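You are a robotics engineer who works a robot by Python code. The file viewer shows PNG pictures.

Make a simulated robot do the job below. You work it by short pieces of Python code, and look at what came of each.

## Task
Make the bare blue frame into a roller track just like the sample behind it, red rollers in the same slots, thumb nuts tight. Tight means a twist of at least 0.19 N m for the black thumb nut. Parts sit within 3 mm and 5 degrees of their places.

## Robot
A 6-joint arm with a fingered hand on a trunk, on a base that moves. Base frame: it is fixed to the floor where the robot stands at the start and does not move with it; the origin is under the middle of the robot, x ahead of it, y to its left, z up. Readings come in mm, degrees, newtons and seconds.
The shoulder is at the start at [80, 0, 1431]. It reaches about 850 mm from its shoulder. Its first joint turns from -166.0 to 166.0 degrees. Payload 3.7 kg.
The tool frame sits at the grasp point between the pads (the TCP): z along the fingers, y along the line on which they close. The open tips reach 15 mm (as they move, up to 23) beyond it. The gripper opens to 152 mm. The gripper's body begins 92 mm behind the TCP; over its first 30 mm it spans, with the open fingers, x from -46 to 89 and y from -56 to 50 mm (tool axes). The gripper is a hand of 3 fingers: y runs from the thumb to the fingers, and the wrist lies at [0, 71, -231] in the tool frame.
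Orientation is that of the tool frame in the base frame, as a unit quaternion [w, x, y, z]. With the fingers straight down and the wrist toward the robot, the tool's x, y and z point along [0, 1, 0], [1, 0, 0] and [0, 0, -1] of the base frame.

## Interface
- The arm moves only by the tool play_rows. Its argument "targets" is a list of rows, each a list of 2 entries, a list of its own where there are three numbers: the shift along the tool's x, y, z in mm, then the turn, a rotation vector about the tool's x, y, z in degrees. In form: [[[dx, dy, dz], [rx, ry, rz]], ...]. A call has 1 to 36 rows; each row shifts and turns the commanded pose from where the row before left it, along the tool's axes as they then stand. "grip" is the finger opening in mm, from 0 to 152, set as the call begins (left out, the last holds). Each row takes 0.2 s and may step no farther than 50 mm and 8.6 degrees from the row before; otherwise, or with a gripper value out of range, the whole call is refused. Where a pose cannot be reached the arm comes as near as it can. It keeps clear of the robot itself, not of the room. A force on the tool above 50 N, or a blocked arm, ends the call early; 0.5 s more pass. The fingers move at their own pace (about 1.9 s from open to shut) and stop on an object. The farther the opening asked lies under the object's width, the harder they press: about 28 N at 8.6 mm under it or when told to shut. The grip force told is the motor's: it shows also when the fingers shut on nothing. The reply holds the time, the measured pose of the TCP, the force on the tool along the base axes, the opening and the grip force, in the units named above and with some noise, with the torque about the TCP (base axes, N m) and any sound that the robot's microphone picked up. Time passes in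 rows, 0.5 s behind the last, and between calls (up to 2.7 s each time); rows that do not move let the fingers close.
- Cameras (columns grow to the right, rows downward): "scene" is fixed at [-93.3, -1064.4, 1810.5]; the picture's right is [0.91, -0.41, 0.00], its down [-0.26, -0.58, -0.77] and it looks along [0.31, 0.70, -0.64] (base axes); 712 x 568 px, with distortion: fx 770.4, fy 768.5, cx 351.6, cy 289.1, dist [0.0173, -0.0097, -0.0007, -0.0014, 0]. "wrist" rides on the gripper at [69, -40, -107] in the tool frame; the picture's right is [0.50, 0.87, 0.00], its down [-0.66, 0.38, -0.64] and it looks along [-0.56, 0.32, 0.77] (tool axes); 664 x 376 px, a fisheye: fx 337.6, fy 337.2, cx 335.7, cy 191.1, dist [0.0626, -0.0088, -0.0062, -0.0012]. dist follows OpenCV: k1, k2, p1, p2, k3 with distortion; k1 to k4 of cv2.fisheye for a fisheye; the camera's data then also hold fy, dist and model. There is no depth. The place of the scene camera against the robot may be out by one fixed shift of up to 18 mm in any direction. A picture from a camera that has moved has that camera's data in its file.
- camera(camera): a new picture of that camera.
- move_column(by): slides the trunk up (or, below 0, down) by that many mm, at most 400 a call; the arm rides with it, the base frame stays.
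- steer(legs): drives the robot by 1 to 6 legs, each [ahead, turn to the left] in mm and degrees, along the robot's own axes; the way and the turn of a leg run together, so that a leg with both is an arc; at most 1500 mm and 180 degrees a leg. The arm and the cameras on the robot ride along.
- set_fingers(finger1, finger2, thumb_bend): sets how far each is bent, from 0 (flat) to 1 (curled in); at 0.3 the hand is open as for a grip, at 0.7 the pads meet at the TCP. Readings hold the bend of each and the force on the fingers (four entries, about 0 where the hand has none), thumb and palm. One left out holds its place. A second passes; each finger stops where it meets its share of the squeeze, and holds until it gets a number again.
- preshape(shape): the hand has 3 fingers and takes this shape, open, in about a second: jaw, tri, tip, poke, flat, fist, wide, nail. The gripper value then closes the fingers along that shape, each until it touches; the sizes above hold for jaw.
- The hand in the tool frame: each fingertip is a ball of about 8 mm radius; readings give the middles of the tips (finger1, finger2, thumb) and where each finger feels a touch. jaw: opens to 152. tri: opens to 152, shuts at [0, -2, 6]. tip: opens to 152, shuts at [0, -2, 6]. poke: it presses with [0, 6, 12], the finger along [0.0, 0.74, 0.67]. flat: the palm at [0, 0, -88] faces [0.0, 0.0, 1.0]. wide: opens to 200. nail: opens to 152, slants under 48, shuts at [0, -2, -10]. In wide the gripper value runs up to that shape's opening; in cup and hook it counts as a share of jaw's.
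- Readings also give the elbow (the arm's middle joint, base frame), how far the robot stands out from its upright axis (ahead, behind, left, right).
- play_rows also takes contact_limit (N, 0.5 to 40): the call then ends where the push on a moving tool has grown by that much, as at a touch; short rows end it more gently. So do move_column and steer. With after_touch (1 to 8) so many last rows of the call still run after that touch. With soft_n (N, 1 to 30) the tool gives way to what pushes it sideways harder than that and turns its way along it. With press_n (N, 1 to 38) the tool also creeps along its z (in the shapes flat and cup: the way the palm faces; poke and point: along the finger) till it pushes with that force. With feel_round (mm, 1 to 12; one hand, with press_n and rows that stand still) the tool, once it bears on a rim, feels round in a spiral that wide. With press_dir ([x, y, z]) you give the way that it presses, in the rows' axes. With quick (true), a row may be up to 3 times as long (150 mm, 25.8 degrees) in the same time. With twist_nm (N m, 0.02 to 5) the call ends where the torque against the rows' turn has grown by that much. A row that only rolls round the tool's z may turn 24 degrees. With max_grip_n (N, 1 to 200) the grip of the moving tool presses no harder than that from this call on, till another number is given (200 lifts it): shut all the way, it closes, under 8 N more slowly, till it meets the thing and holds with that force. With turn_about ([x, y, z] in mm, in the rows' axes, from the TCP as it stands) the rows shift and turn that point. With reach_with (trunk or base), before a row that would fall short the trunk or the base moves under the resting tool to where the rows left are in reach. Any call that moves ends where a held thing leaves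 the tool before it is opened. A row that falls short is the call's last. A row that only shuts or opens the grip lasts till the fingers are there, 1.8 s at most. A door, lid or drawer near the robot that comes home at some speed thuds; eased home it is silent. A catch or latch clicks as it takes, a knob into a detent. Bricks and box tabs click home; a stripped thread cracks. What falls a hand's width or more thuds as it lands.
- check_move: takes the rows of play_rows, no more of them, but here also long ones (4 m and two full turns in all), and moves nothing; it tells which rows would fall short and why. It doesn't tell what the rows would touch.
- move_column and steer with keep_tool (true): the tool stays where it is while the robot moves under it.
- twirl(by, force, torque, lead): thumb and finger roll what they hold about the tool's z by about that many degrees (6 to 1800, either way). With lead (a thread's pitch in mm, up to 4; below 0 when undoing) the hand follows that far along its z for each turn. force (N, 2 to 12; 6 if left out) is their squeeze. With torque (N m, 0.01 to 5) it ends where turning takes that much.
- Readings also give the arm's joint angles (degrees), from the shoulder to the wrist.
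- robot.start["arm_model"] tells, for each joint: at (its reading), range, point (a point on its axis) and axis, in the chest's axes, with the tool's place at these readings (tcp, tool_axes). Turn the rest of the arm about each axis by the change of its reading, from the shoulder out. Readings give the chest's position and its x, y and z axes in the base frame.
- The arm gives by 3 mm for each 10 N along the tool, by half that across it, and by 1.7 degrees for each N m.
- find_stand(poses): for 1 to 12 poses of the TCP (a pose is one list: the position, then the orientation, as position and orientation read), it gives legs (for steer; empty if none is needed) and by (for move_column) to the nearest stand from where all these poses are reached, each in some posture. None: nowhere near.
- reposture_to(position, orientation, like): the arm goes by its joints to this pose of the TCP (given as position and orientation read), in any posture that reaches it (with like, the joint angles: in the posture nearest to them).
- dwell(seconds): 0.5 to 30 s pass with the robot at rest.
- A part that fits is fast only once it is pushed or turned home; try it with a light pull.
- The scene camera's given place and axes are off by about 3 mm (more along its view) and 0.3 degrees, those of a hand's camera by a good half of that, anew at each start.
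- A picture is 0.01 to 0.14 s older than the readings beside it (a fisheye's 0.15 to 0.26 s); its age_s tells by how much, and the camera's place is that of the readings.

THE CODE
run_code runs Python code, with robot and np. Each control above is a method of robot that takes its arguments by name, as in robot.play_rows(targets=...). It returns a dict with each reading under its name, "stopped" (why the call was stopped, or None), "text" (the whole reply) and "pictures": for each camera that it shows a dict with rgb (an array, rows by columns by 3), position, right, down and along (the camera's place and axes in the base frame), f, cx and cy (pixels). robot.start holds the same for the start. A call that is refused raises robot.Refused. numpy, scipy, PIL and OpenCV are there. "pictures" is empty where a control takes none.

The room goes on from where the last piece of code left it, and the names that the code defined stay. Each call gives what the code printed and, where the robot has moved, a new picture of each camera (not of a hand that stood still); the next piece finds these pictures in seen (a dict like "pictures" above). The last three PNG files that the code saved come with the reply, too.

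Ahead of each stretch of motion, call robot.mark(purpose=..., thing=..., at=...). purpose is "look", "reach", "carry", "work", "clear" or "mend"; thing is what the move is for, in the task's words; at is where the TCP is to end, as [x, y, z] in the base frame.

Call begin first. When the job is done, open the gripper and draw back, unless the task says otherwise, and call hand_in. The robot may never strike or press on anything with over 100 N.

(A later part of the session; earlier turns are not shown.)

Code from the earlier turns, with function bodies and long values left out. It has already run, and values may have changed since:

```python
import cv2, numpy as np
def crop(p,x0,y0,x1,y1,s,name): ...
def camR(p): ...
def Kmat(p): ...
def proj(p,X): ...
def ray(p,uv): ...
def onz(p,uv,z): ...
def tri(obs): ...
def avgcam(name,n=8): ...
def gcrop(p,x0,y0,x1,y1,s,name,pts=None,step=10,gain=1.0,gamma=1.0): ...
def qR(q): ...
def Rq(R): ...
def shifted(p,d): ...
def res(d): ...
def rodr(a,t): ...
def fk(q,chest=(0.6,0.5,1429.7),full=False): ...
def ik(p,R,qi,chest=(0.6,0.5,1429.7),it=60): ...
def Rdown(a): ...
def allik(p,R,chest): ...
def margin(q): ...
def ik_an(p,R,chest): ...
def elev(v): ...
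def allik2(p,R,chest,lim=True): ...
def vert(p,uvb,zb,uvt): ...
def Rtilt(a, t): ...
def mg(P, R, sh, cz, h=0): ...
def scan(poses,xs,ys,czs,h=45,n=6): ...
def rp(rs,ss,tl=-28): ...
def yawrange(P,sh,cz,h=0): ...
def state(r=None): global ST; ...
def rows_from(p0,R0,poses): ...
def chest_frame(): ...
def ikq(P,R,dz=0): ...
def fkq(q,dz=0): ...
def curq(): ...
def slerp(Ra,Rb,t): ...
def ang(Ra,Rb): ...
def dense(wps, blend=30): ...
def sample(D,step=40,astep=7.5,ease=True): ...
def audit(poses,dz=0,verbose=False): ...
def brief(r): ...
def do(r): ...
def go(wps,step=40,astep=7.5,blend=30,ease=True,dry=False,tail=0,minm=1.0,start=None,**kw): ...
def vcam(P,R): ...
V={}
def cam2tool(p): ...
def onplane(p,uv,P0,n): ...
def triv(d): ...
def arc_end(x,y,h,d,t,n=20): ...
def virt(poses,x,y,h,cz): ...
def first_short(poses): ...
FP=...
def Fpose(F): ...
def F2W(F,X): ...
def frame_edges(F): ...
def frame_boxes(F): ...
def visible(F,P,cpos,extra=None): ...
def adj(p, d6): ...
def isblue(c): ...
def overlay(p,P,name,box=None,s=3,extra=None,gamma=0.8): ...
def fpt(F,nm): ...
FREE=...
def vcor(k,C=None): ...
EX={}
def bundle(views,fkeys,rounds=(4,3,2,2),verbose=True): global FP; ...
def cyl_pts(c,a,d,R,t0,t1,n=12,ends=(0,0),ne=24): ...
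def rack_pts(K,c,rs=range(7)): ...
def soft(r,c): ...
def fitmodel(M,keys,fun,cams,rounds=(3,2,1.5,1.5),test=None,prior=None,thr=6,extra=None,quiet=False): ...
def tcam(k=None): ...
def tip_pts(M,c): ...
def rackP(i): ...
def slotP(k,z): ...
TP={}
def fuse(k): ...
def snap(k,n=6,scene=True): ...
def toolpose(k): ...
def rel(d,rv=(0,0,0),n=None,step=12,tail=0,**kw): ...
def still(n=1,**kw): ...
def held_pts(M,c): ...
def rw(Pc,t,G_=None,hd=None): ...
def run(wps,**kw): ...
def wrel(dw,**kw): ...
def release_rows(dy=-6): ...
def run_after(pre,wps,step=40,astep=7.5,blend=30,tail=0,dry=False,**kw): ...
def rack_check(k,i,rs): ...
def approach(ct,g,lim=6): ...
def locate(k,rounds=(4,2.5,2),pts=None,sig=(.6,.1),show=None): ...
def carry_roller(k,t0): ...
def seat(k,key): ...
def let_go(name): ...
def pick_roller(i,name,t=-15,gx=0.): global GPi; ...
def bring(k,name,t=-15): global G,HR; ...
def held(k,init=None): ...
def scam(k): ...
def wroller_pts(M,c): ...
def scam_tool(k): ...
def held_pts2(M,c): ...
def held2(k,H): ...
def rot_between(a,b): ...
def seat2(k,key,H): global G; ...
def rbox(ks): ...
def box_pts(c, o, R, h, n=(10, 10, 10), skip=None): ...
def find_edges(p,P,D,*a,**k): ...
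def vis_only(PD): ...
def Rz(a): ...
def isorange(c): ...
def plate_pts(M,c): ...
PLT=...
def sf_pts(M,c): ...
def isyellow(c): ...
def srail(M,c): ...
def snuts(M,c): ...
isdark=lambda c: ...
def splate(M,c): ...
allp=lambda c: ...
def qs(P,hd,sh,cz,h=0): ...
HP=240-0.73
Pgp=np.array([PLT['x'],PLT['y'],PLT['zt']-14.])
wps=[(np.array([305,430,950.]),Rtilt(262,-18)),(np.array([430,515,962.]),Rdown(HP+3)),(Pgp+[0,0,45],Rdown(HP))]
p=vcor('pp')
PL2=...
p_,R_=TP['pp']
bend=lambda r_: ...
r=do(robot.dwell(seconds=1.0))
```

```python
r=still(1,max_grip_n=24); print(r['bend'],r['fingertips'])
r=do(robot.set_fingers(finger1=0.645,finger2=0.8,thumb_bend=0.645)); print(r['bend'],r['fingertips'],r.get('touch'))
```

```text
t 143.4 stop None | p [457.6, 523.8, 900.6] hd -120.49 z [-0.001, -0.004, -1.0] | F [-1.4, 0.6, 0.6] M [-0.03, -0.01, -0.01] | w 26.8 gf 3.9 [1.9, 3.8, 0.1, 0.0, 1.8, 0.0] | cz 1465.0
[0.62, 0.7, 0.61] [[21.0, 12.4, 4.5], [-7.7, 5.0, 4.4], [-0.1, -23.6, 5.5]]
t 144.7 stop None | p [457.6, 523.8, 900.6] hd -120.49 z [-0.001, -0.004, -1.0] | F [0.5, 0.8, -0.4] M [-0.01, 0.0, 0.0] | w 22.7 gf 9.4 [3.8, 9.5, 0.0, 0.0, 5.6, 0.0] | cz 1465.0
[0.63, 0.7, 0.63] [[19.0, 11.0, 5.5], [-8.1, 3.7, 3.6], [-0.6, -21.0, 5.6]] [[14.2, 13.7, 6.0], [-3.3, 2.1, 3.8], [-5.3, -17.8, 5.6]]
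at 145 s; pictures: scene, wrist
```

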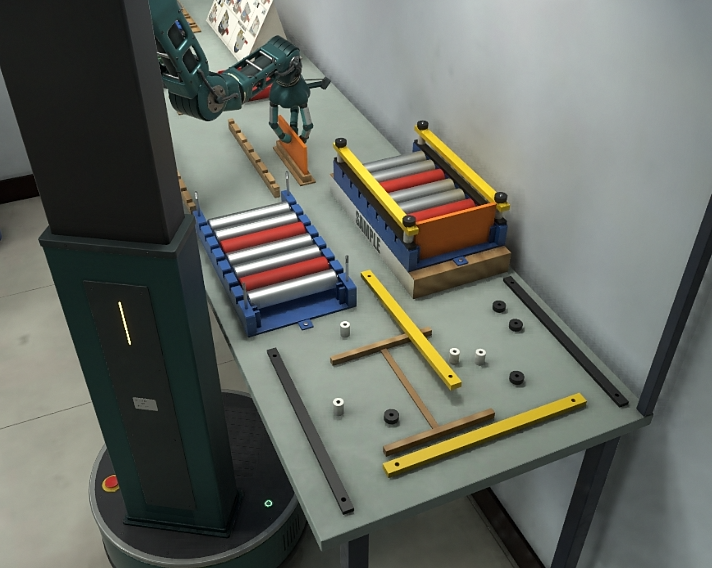

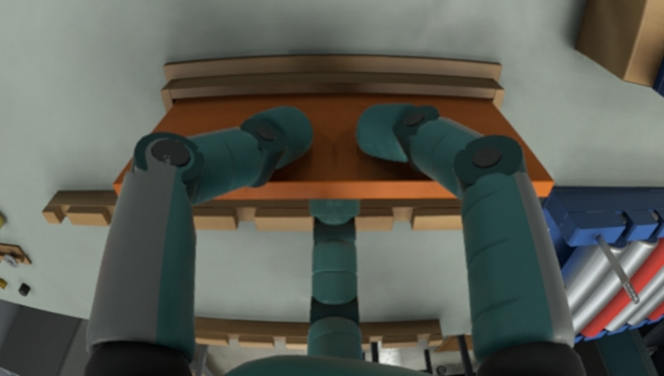

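```python
gc=F2W(FP,(0,-164.5,0))[0]; HQ=150-0.74
robot.mark(purpose='carry',thing='orange end plate',at=[gc[0],gc[1],901.])
p_,R_=state()
wps=[(p_+[0,0,55],R_),(np.array([335,455,968.]),Rdown(236)),(np.array([305,290,968.]),Rdown(218)),(np.array([280,130,968.]),Rdown(175)),(np.array([gc[0],gc[1]+5,968.]),Rdown(HQ)),(np.array([gc[0],gc[1],952.]),Rdown(HQ))]
go(wps,dry=2,blend=[22,50,50,50,10],step=36)
r=run(wps,blend=[22,50,50,50,10],step=36,tail=2); print(r['fingertips'],r.get('touch')); snap('hp')
```

```text
[458. 524. 912.] tilt 0 [ 24.  16.  80.  19. -61. 150.]
[458. 524. 935.] tilt 0 [ 24.  17.  85.  18. -66. 152.]
[439. 513. 957.] tilt 0 [ 23.  13.  95.  17. -72. 155.]
[409. 497. 961.] tilt 0 [ 23.   8. 103.  16. -74. 157.]
[379. 480. 964.] tilt 0 [ 22.   2. 111.  15. -75. 159.]
[352. 459. 966.] tilt 0 [ 22.  -3. 117.  14. -76. 160.]
[333. 430. 968.] tilt 0 [ 25.  -9. 123.  14. -77. 161.]
[324. 397. 968.] tilt 0 [ 30. -13. 127.  15. -77. 159.]
[318. 363. 968.] tilt 0 [ 37. -17. 130.  17. -77. 156.]
[312. 329. 968.] tilt 0 [ 45. -20. 132.  20. -77. 151.]
[306. 295. 968.] tilt 0 [ 55. -23. 134.  22. -78. 147.]
[301. 262. 968.] tilt 0 [ 65. -24. 135.  24. -78. 144.]
[296. 234. 968.] tilt 0 [ 73. -25. 135.  25. -78. 143.]
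[292. 207. 968.] tilt 0 [ 81. -25. 135.  25. -79. 142.]
[288. 180. 968.] tilt 0 [ 89. -25. 135.  25. -79. 142.]
[284. 153. 968.] tilt 0 [ 96. -23. 134.  25. -79. 142.]
[280. 123. 968.] tilt 0 [102. -21. 133.  24. -80. 143.]
[275.  90. 968.] tilt 0 [108. -18. 131.  24. -80. 145.]
[271.  56. 968.] tilt 0 [113. -15. 128.  23. -80. 147.]
[267.  22. 968.] tilt 0 [117. -11. 125.  21. -80. 149.]
[265.   0. 963.] tilt 0 [119.  -8. 122.  20. -78. 151.]
[265.  -3. 952.] tilt 0 [119.  -8. 119.  20. -76. 150.]
rows 22 audit (11.4, 10.0, 1122)
rows 22 audit (11.4, 10.0, 1122)
t 149.8 stop None | p [263.1, -3.0, 952.9] hd -210.82 z [-0.002, 0.003, -1.0] | F [-0.3, -0.2, -1.9] M [0.0, 0.0, 0.02] | w 17.3 gf 12.1 [6.5, 12.4, 0.0, 0.0, 6.0, 0.0] | cz 1465.0
[[16.4, 8.8, 7.0], [-9.9, 5.4, 5.2], [-0.1, -19.2, 5.9]] [[11.2, 12.6, 6.0], [-4.5, 2.1, 4.6], [-4.5, -16.8, 5.2]]
hp cam-read [ 0.67  2.7  -1.12] [-0.11 -0.02 -0.08]
at 150 s; pictures: scene, wrist
```

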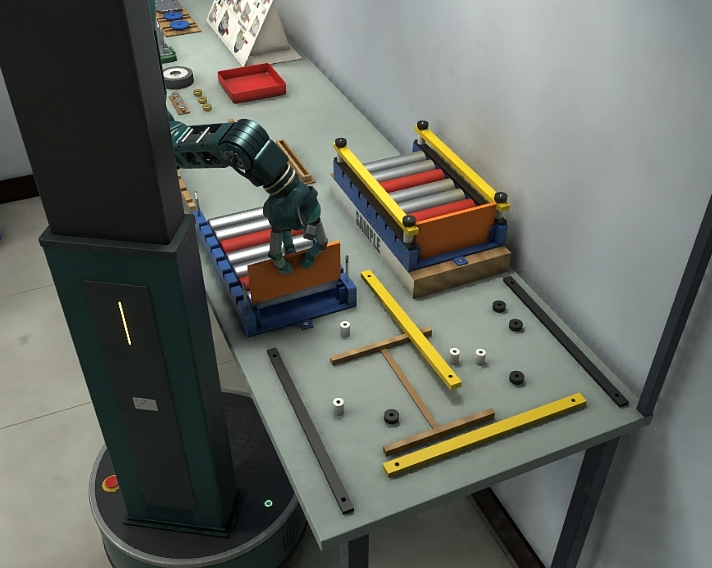

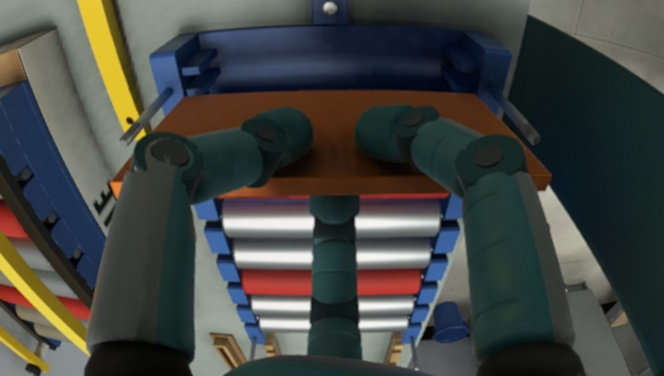

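```python
EX['hp']=rbox(range(1,8))+[((-90,-169,60),(90,-160,148))]
locate('hp',rounds=(6,4,2.5,2),sig=(1.,.12))
def rib_pts(M,c):
    o,R=Fpose(FP); out=[box_pts(c,o+R@[s*(FP['Wi']-M['d']/2),M['v']+e*(M['g']+M['t'])/2,(M['zt']+5)/2],R,(M['d']/2,M['t']/2,(M['zt']-5)/2),(4,2,8),skip=lambda x:x[0]*s>M['d']/2-.01) for s in (-1,1) for e in (-1,1)]
    P=np.vstack([a for a,b in out]);D=np.vstack([b for a,b in out])
    ex=[((min(s*FP['Wi'],s*(FP['Wi']-M['d'])),M['v']+e*(M['g']+M['t'])/2-M['t']/2,0),(max(s*FP['Wi'],s*(FP['Wi']-M['d'])),M['v']+e*(M['g']+M['t'])/2+M['t']/2,M['zt'])) for s in (-1,1) for e in (-1,1)]
    return P,np.where(visible(FP,P,c,ex)[:,None],D,np.nan)
p=vcor('hp'); q0_=vcor('S')
RB=fitmodel(dict(v=-164.5,g=11.,t=4.,d=12.,zt=44.),['v','g','t','d','zt'],rib_pts,[p,q0_],rounds=(4,3,2),test=None,thr=3)
def hplate(M,c):
    p_,R_=toolpose(KEY); R=Rz(M['yaw'])@rodr(np.array([1.,0,0]),np.radians(M['lean']))@rodr(np.array([0,1.,0]),np.radians(M['roll']))
    return box_pts(c,np.array([M['x'],M['y'],M['z']])+R[:,2]*45,R,(M['hw'],4,45),(24,2,14))
KEY='hp'; p_,R_=toolpose('hp'); print(p_)
HPm=fitmodel(dict(x=p_[0],y=p_[1],z=p_[2]+14-90,yaw=-0.8,lean=0.,roll=0.,hw=88.5),['x','y','z','yaw','lean','roll','hw'],hplate,[p,scam('hp')],rounds=(6,4,2,2),test=isorange)
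print('groove centre',F2W(FP,(0,RB['v'],0))[0],FP['yaw'])
P,D=frame_edges(FP)
overlay(p,np.vstack([P[visible(FP,P,p['position'],EX['hp'])],vis_only(rib_pts(RB,p['position'])),vis_only(hplate(HPm,p['position'])),[fpt(FP,'tNL'),fpt(FP,'tNR')]]),'a.png',(100,0,340,210),5,gamma=0.55)
overlay(p,np.vstack([P[visible(FP,P,p['position'],EX['hp'])],vis_only(rib_pts(RB,p['position'])),vis_only(hplate(HPm,p['position'])),[fpt(FP,'tNL'),fpt(FP,'tNR')]]),'b.png',(330,0,570,210),5,gamma=0.55)
q=scam('hp'); overlay(q,np.vstack([vis_only(rib_pts(RB,q['position'])),vis_only(hplate(HPm,q['position']))]),'c.png')
```

```text
hp edges 218 med 0.25 view [ 0.81 -1.53 -0.55 -0.04  0.03  0.02]
 n 92 med 0.33; n 65 med 0.35;
{'v': (-165.74, 0.18), 'g': (14.38, 0.17), 't': (0.02, 0.12), 'd': (12.12, 0.19), 'zt': (45.06, 0.41)}
[262.54  -3.09 951.82]
 n 62 med 0.15; n 96 med 0.23;
{'x': (265.18, 0.12), 'y': (1.7, 0.12), 'z': (875.8, 0.21), 'yaw': (-1.05, 0.08), 'lean': (3.63, 0.08), 'roll': (-1.81, 0.14), 'hw': (88.22, 0.17)}
groove centre [265.11  -4.56 819.62] -0.741685351078188
at 150 s; pictures: a.png, b.png, c.png
```

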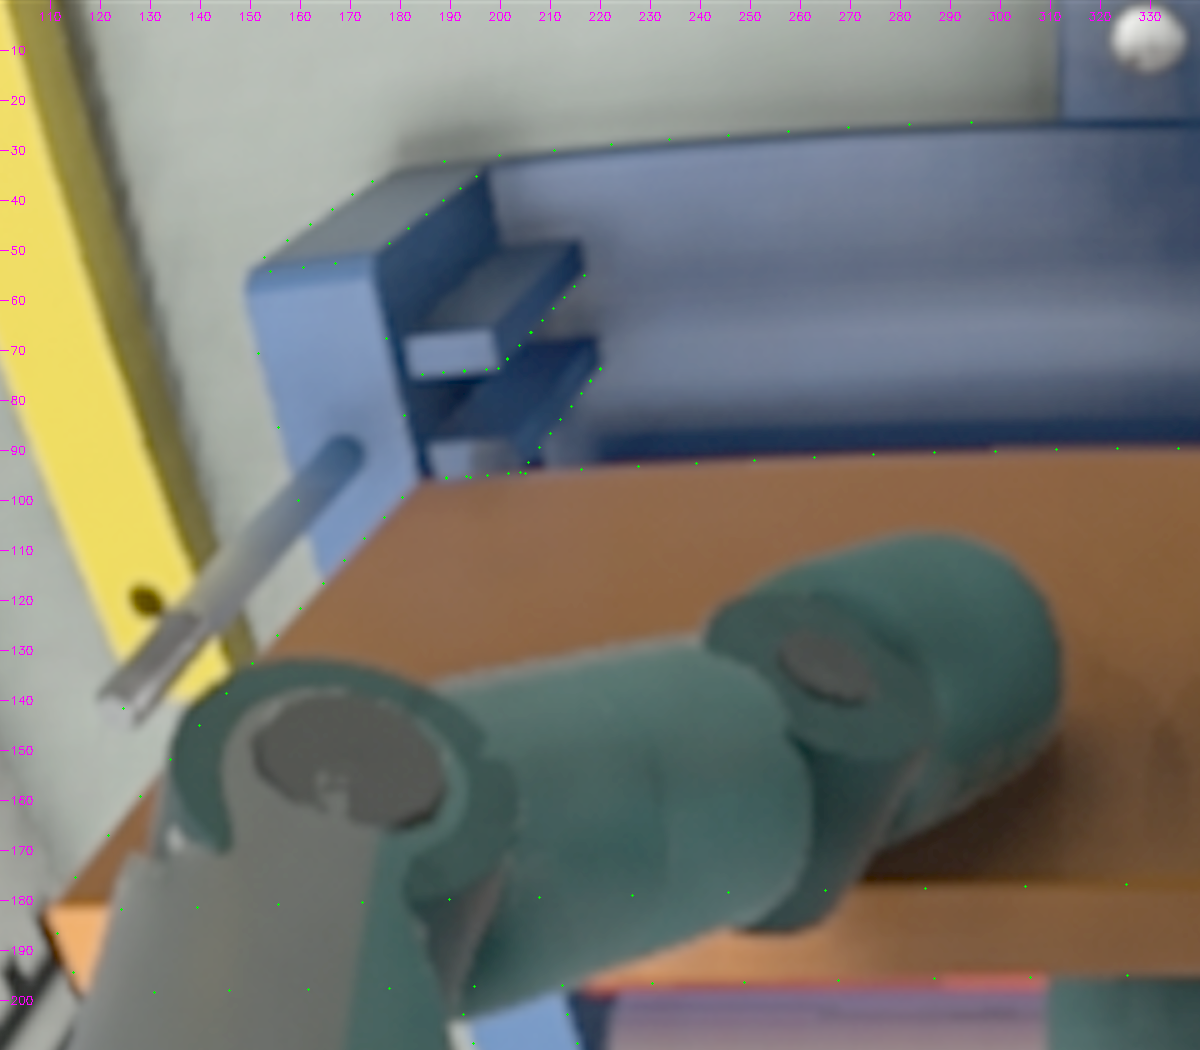

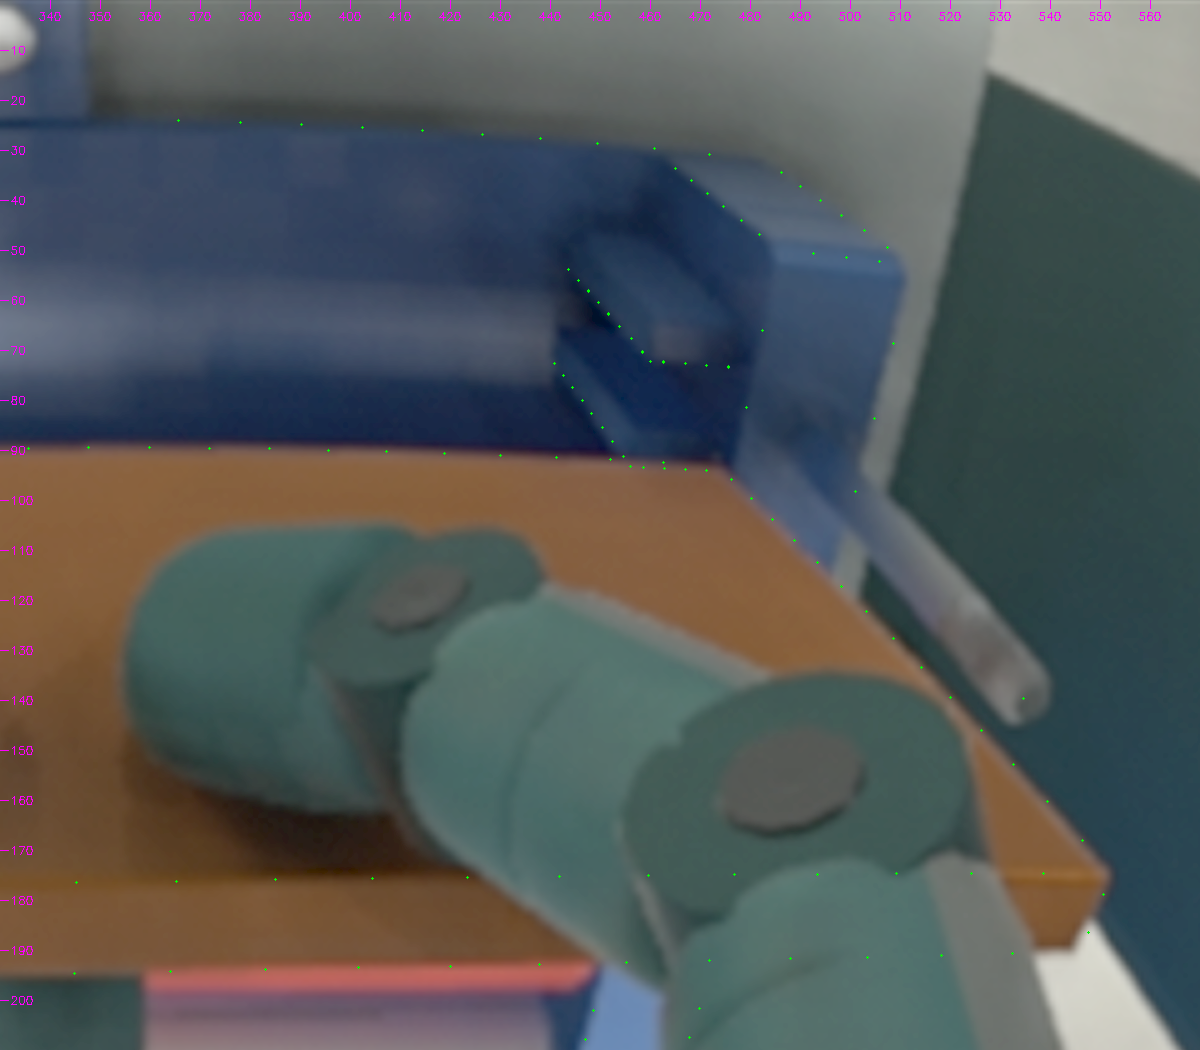

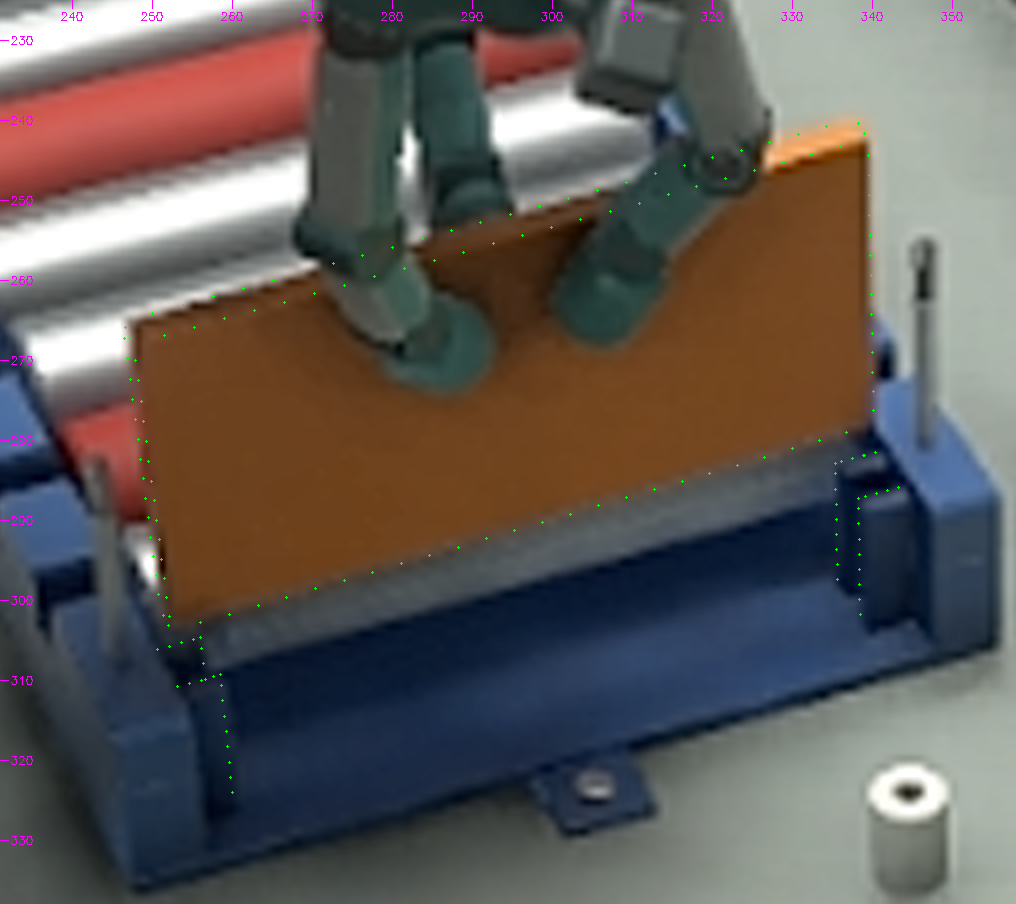

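```python
RB=fitmodel(dict(v=-168.3,g=9.3,t=5.2,d=12.,zt=45.),['v','g','t','d','zt'],rib_pts,[p,q0_],rounds=(2,1.5,1.5),test=None,thr=3)
HPm['hh']=45.
def hplate(M,c):
    R=plateR(M); return box_pts(c,np.array([M['x'],M['y'],M['z']])+R[:,2]*M['hh'],R,(M['hw'],4,M['hh']),(30,2,18))
def plateR(M): return Rz(M['yaw'])@rodr(np.array([1.,0,0]),np.radians(M['lean']))@rodr(np.array([0,1.,0]),np.radians(M['roll']))
HPm=fitmodel(HPm,['x','y','z','yaw','lean','roll','hw','hh'],hplate,[p,scam('hp')],rounds=(3,2,2),test=isorange,thr=4)
print('groove centre',F2W(FP,(0,RB['v'],0))[0])
overlay(p,np.vstack([vis_only(rib_pts(RB,p['position'])),vis_only(hplate(HPm,p['position']))]),'a.png',(100,20,570,210),3,gamma=0.55,extra=HPm['_ed'][0][1])
overlay(p,np.vstack([vis_only(rib_pts(RB,p['position']))]),'b.png',(165,35,235,105),12,gamma=0.55)
```

```text
n 83 med 0.28; n 73 med 0.23;
{'v': (-167.9, 0.14), 'g': (9.61, 0.16), 't': (5.02, 0.12), 'd': (11.78, 0.15), 'zt': (44.26, 0.33)}
 n 77 med 0.21; n 119 med 0.17;
{'x': (265.17, 0.11), 'y': (1.44, 0.15), 'z': (876.43, 0.32), 'yaw': (-1.08, 0.08), 'lean': (3.43, 0.12), 'roll': (-1.84, 0.13), 'hw': (88.19, 0.15), 'hh': (44.64, 0.17)}
groove centre [265.08  -6.72 819.62]
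at 150 s; pictures: a.png, b.png
```

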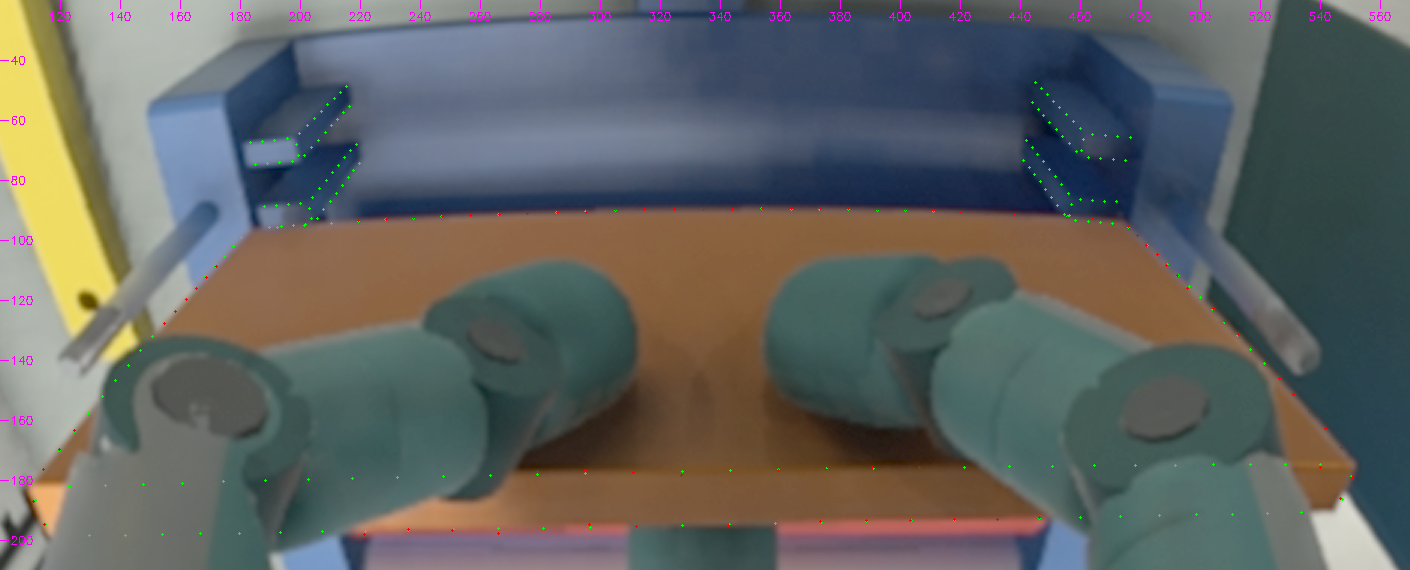

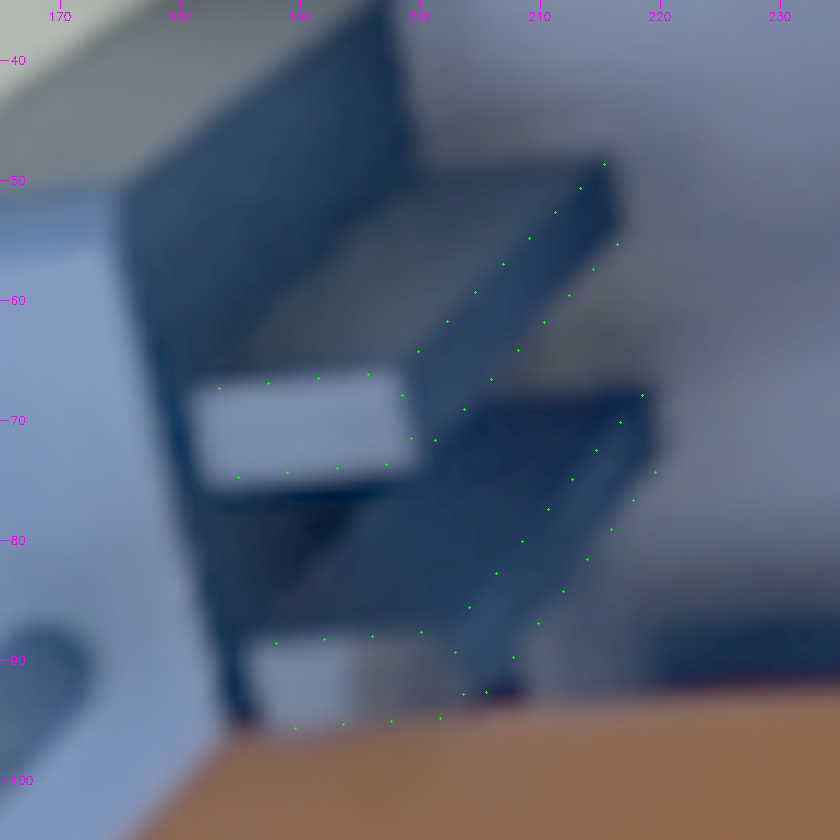

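```python
def move_held(key,Pc,Rc,targets,**kw):
    # held part at (Pc,Rc) in view key; rows that bring it to each target pose
    p_,R_=toolpose(key); ps=[]
    for Pt,Rt in targets:
        dR=Rt@Rc.T; ps.append((np.array(Pt)+dR@(p_-Pc),dR@R_))
    tail=kw.pop('tail',0)
    return do(robot.play_rows(targets=rows_from(p_,R_,ps)+[[[0,0,0],[0,0,0]]]*tail,**kw))
gc=F2W(FP,(0,RB['v'],0))[0]; RF=Fpose(FP)[1]
Pc=np.array([HPm[k] for k in 'xyz']); Rc=plateR(HPm)
r=move_held('hp',Pc,Rc,[((Pc+[gc[0],gc[1],874])/2,slerp(Rc,RF,.5)),([gc[0],gc[1],873],RF),([gc[0],gc[1],867.5],RF)],tail=2)
def plate_check(k,z):
    global KEY,HPm
    snap(k); EX[k]=rbox(range(1,8))+[((-90,-173,z-820),(90,-163,z-730))]; locate(k,rounds=(5,3,2),sig=(1.,.12)); p=vcor(k)
    HPm.update(x=gc[0],y=gc[1],z=z,yaw=FP['yaw'],lean=0.,roll=0.)
    HPm=fitmodel(HPm,['x','y','z','yaw','lean','roll'],hplate,[p,scam(k)],rounds=(5,3,2,2),test=isorange,thr=4)
    overlay(p,np.vstack([vis_only(rib_pts(RB,p['position'])),vis_only(hplate(HPm,p['position']))]),'a.png',(100,20,570,210),3,gamma=0.55,extra=HPm['_ed'][0][1])
plate_check('hp2',867.5); print(gc)
```

```text
t 150.9 stop None | p [265.6, -6.7, 944.6] hd -210.87 z [-0.032, -0.062, -0.998] | F [-0.6, -1.0, -1.7] M [0.0, 0.01, 0.0] | w 17.2 gf 13.1 [6.5, 12.6, 0.0, 0.0, 6.1, 0.1] | cz 1465.0
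hp2 cam-read [-0.37  1.02 -2.26] [-0.07 -0.19 -0.06]
hp2 edges 196 med 0.27 view [ 0.51 -0.35 -0.32  0.07  0.08 -0.03]
 n 81 med 0.26; n 112 med 0.46;
{'x': (265.3, 0.11), 'y': (-6.98, 0.07), 'z': (867.66, 0.13), 'yaw': (-0.88, 0.07), 'lean': (-0.23, 0.06), 'roll': (0.12, 0.14)}
[265.08  -6.72 819.62]
at 151 s; pictures: scene, wrist, a.png
```

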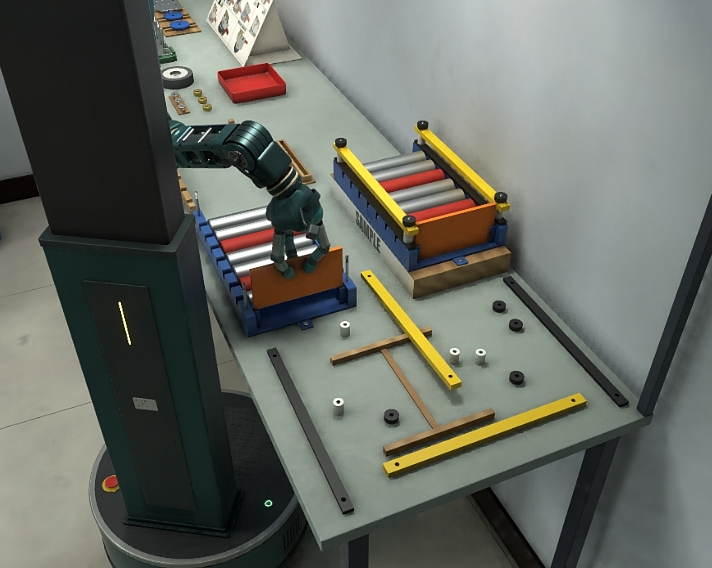

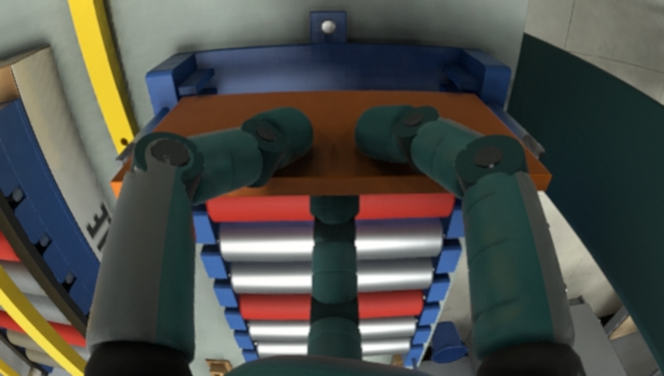

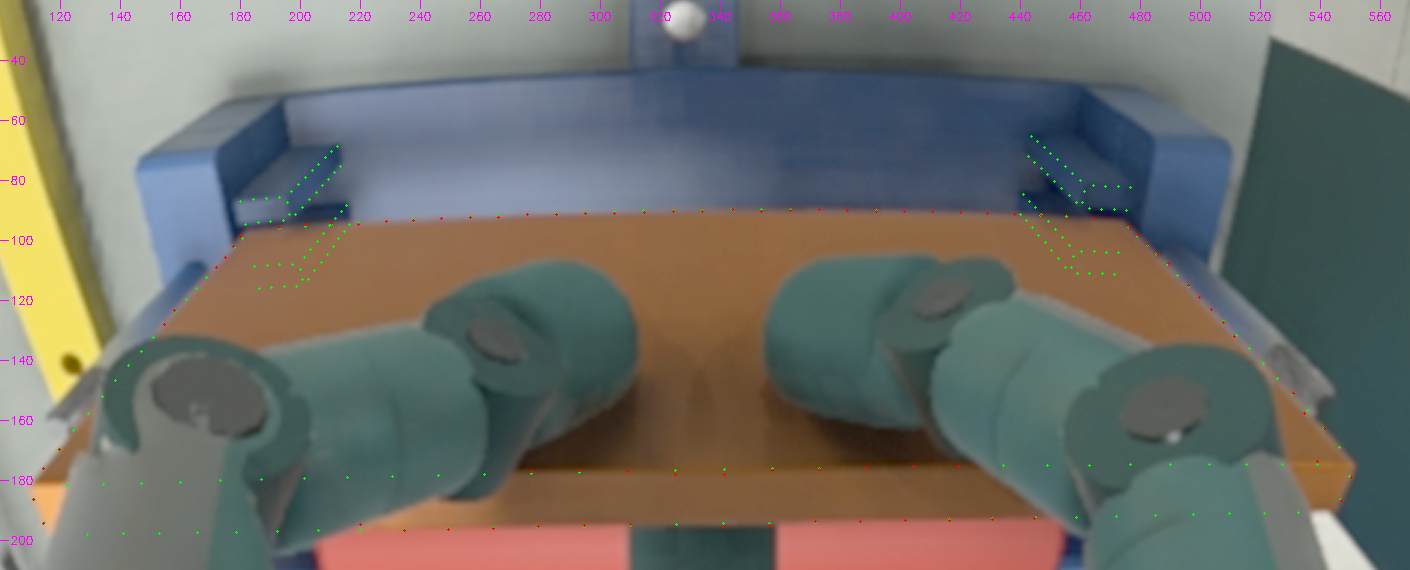

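```python
Pc=np.array([HPm[k] for k in 'xyz']); Rc=plateR(HPm); z0=state()[0][2]
r=move_held('hp2',Pc,Rc,[([gc[0],gc[1],z],RF) for z in (865,860,850,840,830,821)],contact_limit=5)
print('plate bottom',Pc[2]+state()[0][2]-z0,r['fingertips'])
```

```text
t 153.5 stop stopped in row 6: the force on the tool changed by as much as was asked; the commanded pose now lies on the row's line, as far along as the tool got | p [265.1, -7.7, 902.5] hd -210.50 z [-0.035, -0.052, -0.998] | F [0.0, -0.7, -0.1] M [0.03, 0.02, -0.01] | w 16.6 gf 13.2 [6.7, 12.8, 0.0, 0.0, 6.1, 0.1] | cz 1464.0
plate bottom 825.5595043706518 [[15.7, 8.8, 5.8], [-9.9, 5.4, 5.2], [0.5, -18.4, 5.9]]
at 154 s; pictures: scene, wrist
```

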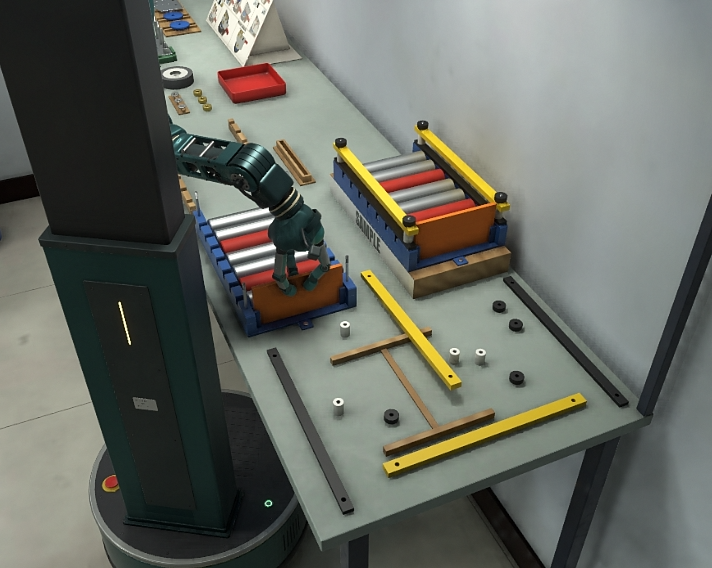

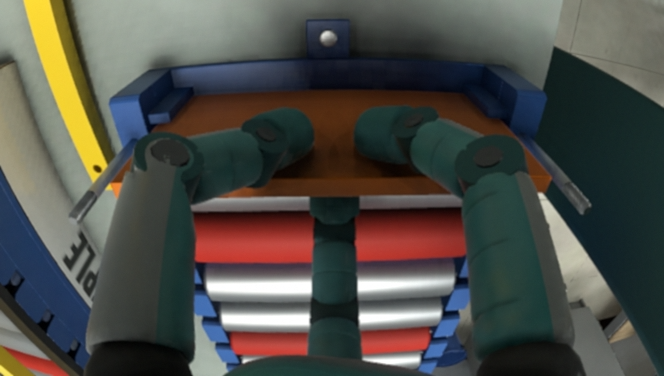

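```python
p_,R_=state(); robot.mark(purpose='clear',thing='orange end plate',at=(p_+[0,0,48]).tolist())
r=run_after([(p_,R_),(p_,R_)],[(p_+[0,0,48],R_)],step=25,grip=52,tail=2); snap('up1')
q0_=vcor('S')
gcrop(q0_,440,400,712,568,4.5,'a.png',gamma=0.55)
gcrop(V['in1'],400,230,664,376,4.5,'b.png',gamma=0.7)
```

```text
8 (22.1, 3.4, 1121) every row is in reach
t 156.3 stop None | p [264.6, -6.9, 950.8] hd -210.60 z [-0.035, -0.052, -0.998] | F [0.1, -0.4, -0.1] M [0.0, 0.0, 0.01] | w 51.9 gf 0.0 [0.0, 0.1, 0.0, 0.1, 0.1, 0.0] | cz 1464.1
up1 cam-read [ 1.22  1.14 -2.07] [ 0.06 -0.05  0.01]
at 156 s; pictures: scene, wrist, a.png, b.png
```

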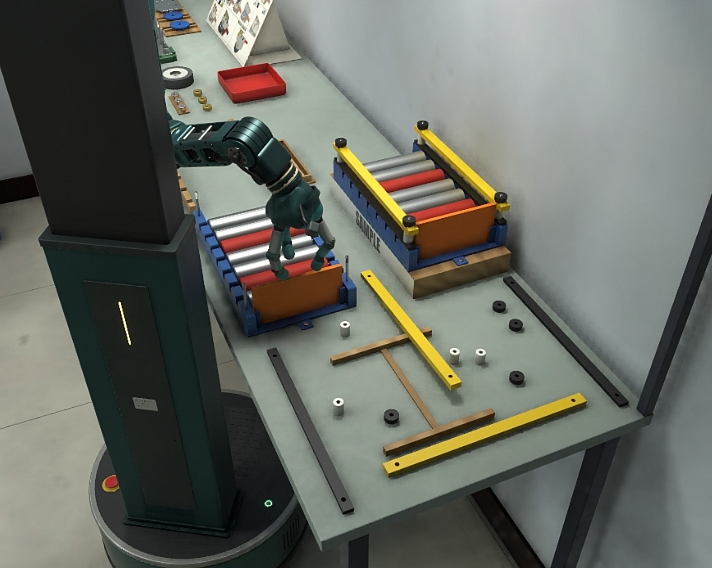

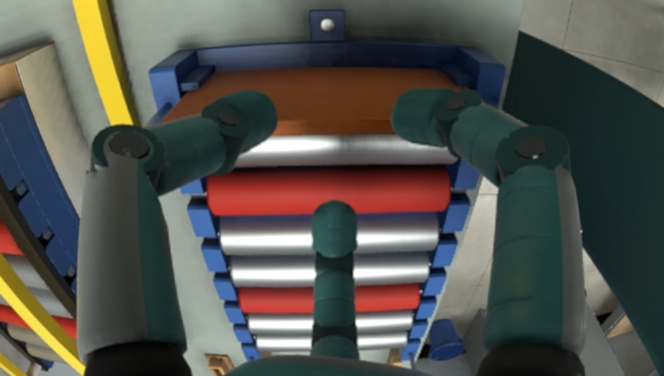

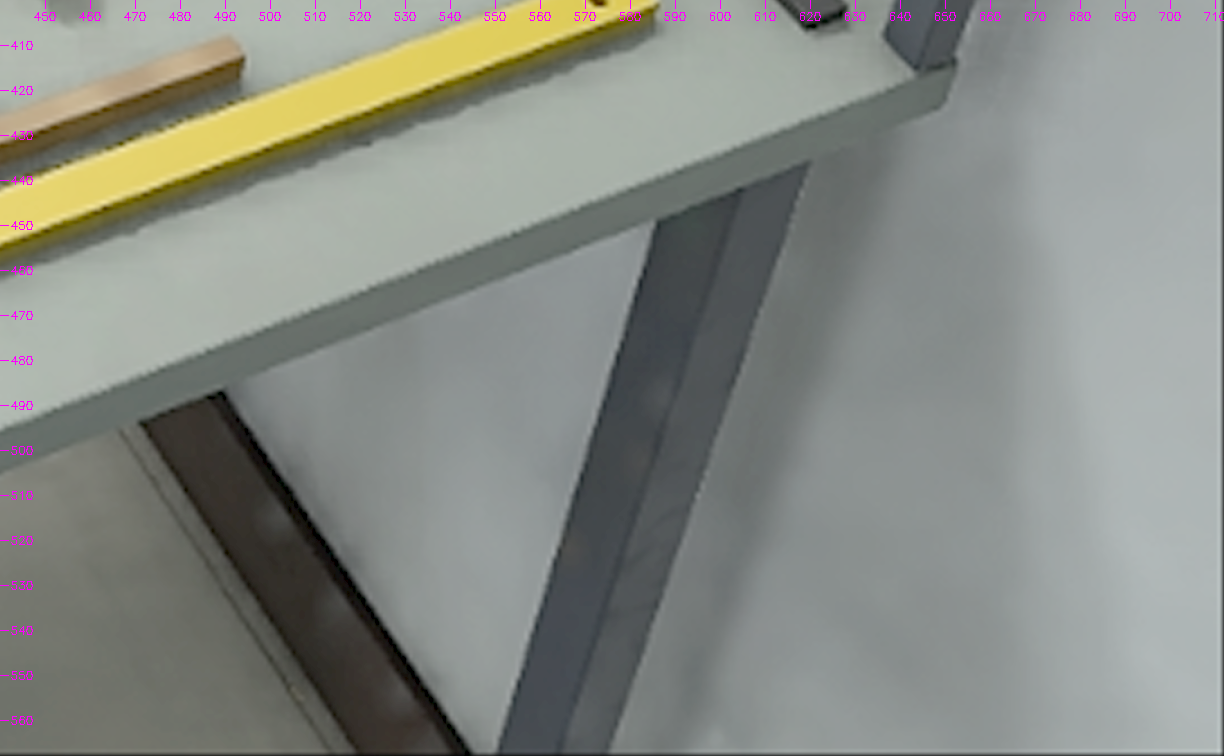

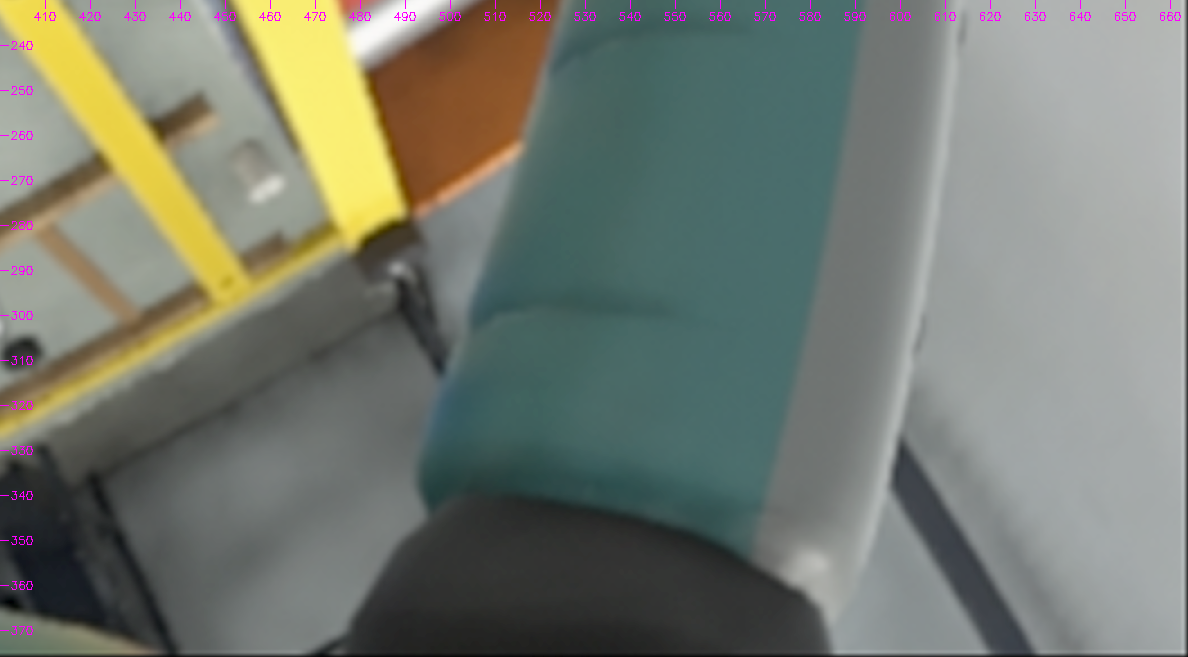

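```python
print('skirting foot',onz(q0_,[(471,494),(519.5,567)],0))
for z in (80,100,120): print(z,onz(q0_,[(490.5,487),(545.5,567)],z), onz(q0_,[(487,488),(541,567)],z))
print('table far edge',onz(q0_,[(652.5,413.5),(600,362),(514,273),(400,154)],819.7))
print('post',onz(q0_,[(636.5,408),(643.5,415.5),(651,413.5)],819.7))
ZT=819.7
def barR(M): return Rz(M['yaw'])@rodr(np.array([0,1.,0]),np.radians(-M['pitch']))@rodr(np.array([1.,0,0]),np.radians(M['roll']))
def circ(o,R,r,n=16):
    th=np.linspace(0,2*np.pi,n,endpoint=False); return o+r*(np.outer(np.cos(th),R[:,0])+np.outer(np.sin(th),R[:,1])),np.outer(-np.sin(th),R[:,0])+np.outer(np.cos(th),R[:,1])
def bar_pts(M,c):
    # x,y,z: middle of the top face; the bar's long axis is its first axis
    R=barR(M); o=np.array([M['x'],M['y'],M['z']]); P,D=box_pts(c,o-R[:,2]*M['t']/2,R,(M['hl'],M['hw'],M['t']/2),(50,4,2))
    out=[(P,D)]+[circ(o+R[:,0]*s*M['hs'],R,M['rh']) for s in (-1,1)]
    return np.vstack([a for a,b in out]),np.vstack([b for a,b in out])
def bar_from(a,b,**kw):
    a=np.array(a);b=np.array(b); d=a-b; m=(a+b)/2
    M=dict(x=m[0],y=m[1],z=m[2],yaw=np.degrees(np.arctan2(d[1],d[0])),pitch=np.degrees(np.arcsin(d[2]/np.linalg.norm(d))),roll=0.,hs=np.linalg.norm(d)/2,rh=4.,hl=184.,hw=9.,t=6.); M.update(kw); return M
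BAR={'b1':bar_from(onz(q0_,(274.3,355.3),ZT+6)[0],onz(q0_,(343.1,499.1),ZT+6)[0]),'b2':bar_from(onz(q0_,(512,282.1),ZT+6)[0],onz(q0_,(616.6,394.8),ZT+6)[0]),
     'y1':bar_from(FREE['y1a'],FREE['y1b'],hw=10.5,t=11.),'y2':bar_from(onz(q0_,(572.9,400),ZT+11)[0],onz(q0_,(396.7,463.8),ZT+11)[0],hw=10.5,t=11.)}
for k in BAR:
    print(k,{a:round(float(b),2) for a,b in BAR[k].items()})
    flat=(lambda m:[(m['z']-m['t']-ZT)/0.1]) if k!='y1' else None
    cams=[q0_]+([vcor('h7'),vcor('st')] if k=='b1' else [vcor('hp'),vcor('h7'),vcor('in1'),vcor('st')] if k=='y1' else [])
    BAR[k]=fitmodel(BAR[k],['x','y','z','yaw','hl','hw','t','hs','rh']+(['pitch'] if k=='y1' else []),bar_pts,cams,rounds=(2.5,2,1.5),test=isyellow if k[0]=='y' else (lambda c:c.max(-1)<95),extra=flat)
overlay(q0_,np.vstack([vis_only(bar_pts(M,q0_['position'])) for M in BAR.values()]),'a.png',(255,260,640,525),3.6)
```

```text
skirting foot [[ 730.15  -31.29    0.  ]
 [ 727.49 -272.86    0.  ]]
80 [[ 752.41  -79.3    80.  ]
 [ 748.54 -333.93   80.  ]] [[ 742.16  -78.16   80.  ]
 [ 738.53 -329.4    80.  ]]
100 [[ 742.5   -90.66  100.  ]
 [ 738.68 -342.35  100.  ]] [[ 732.37  -89.54  100.  ]
 [ 728.78 -337.87  100.  ]]
120 [[ 732.59 -102.03  120.  ]
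 [ 728.81 -350.77  120.  ]] [[ 722.57 -100.92  120.  ]
 [ 719.03 -346.34  120.  ]]
table far edge [[ 713.07 -485.92  819.7 ]
 [ 710.75 -351.39  819.7 ]
 [ 714.57  -70.04  819.7 ]
 [ 723.65  460.29  819.7 ]]
post [[ 696.87 -465.2   819.7 ]
 [ 696.35 -483.17  819.7 ]
 [ 710.78 -484.88  819.7 ]]
b1 {'x': 175.51, 'y': -264.57, 'z': 825.7, 'yaw': 88.07, 'pitch': 0.0, 'roll': 0.0, 'hs': 165.78, 'rh': 4.0, 'hl': 184.0, 'hw': 9.0, 't': 6.0}
 n 200 med 0.19; n 89 med 0.17; n 133 med 0.18;
{'x': (174.98, 0.06), 'y': (-265.6, 0.15), 'z': (826.47, 0.11), 'yaw': (88.09, 0.03), 'hl': (185.06, 0.24), 'hw': (9.16, 0.07), 't': (6.68, 0.14), 'hs': (165.21, 0.2), 'rh': (3.34, 0.12)}
b2 {'x': 685.25, 'y': -265.23, 'z': 825.7, 'yaw': 88.58, 'pitch': -0.0, 'roll': 0.0, 'hs': 165.99, 'rh': 4.0, 'hl': 184.0, 'hw': 9.0, 't': 6.0}
 n 156 med 0.04;
{'x': (684.41, 0.25), 'y': (-266.02, 0.38), 'z': (826.5, 0.44), 'yaw': (88.67, 0.05), 'hl': (185.55, 0.35), 'hw': (9.15, 0.18), 't': (6.8, 0.43), 'hs': (165.49, 0.3), 'rh': (3.15, 0.2)}
y1 {'x': 429.66, 'y': -133.67, 'z': 844.51, 'yaw': 89.23, 'pitch': -3.98, 'roll': 0.0, 'hs': 165.56, 'rh': 4.0, 'hl': 184.0, 'hw': 10.5, 't': 11.0}
 n 193 med 0.07; n 54 med 0.08; n 71 med 0.14; n 196 med 0.24; n 118 med 0.25;
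{'x': (429.56, 0.05), 'y': (-133.79, 0.13), 'z': (844.37, 0.08), 'yaw': (89.33, 0.02), 'hl': (185.54, 0.22), 'hw': (10.53, 0.04), 't': (11.25, 0.18), 'hs': (165.57, 0.16), 'rh': (3.22, 0.09), 'pitch': (-4.02, 0.03)}
y2 {'x': 436.48, 'y': -411.1, 'z': 830.7, 'yaw': -0.8, 'pitch': 0.0, 'roll': 0.0, 'hs': 165.75, 'rh': 4.0, 'hl': 184.0, 'hw': 10.5, 't': 11.0}
 n 200 med 0.05;
{'x': (442.48, 0.25), 'y': (-403.63, 0.18), 'z': (819.73, 0.3), 'yaw': (-0.77, 0.04), 'hl': (187.74, 0.29), 'hw': (10.64, 0.1), 't': (0.03, 0.28), 'hs': (167.68, 0.24), 'rh': (3.32, 0.17)}
at 156 s; pictures: a.png
```

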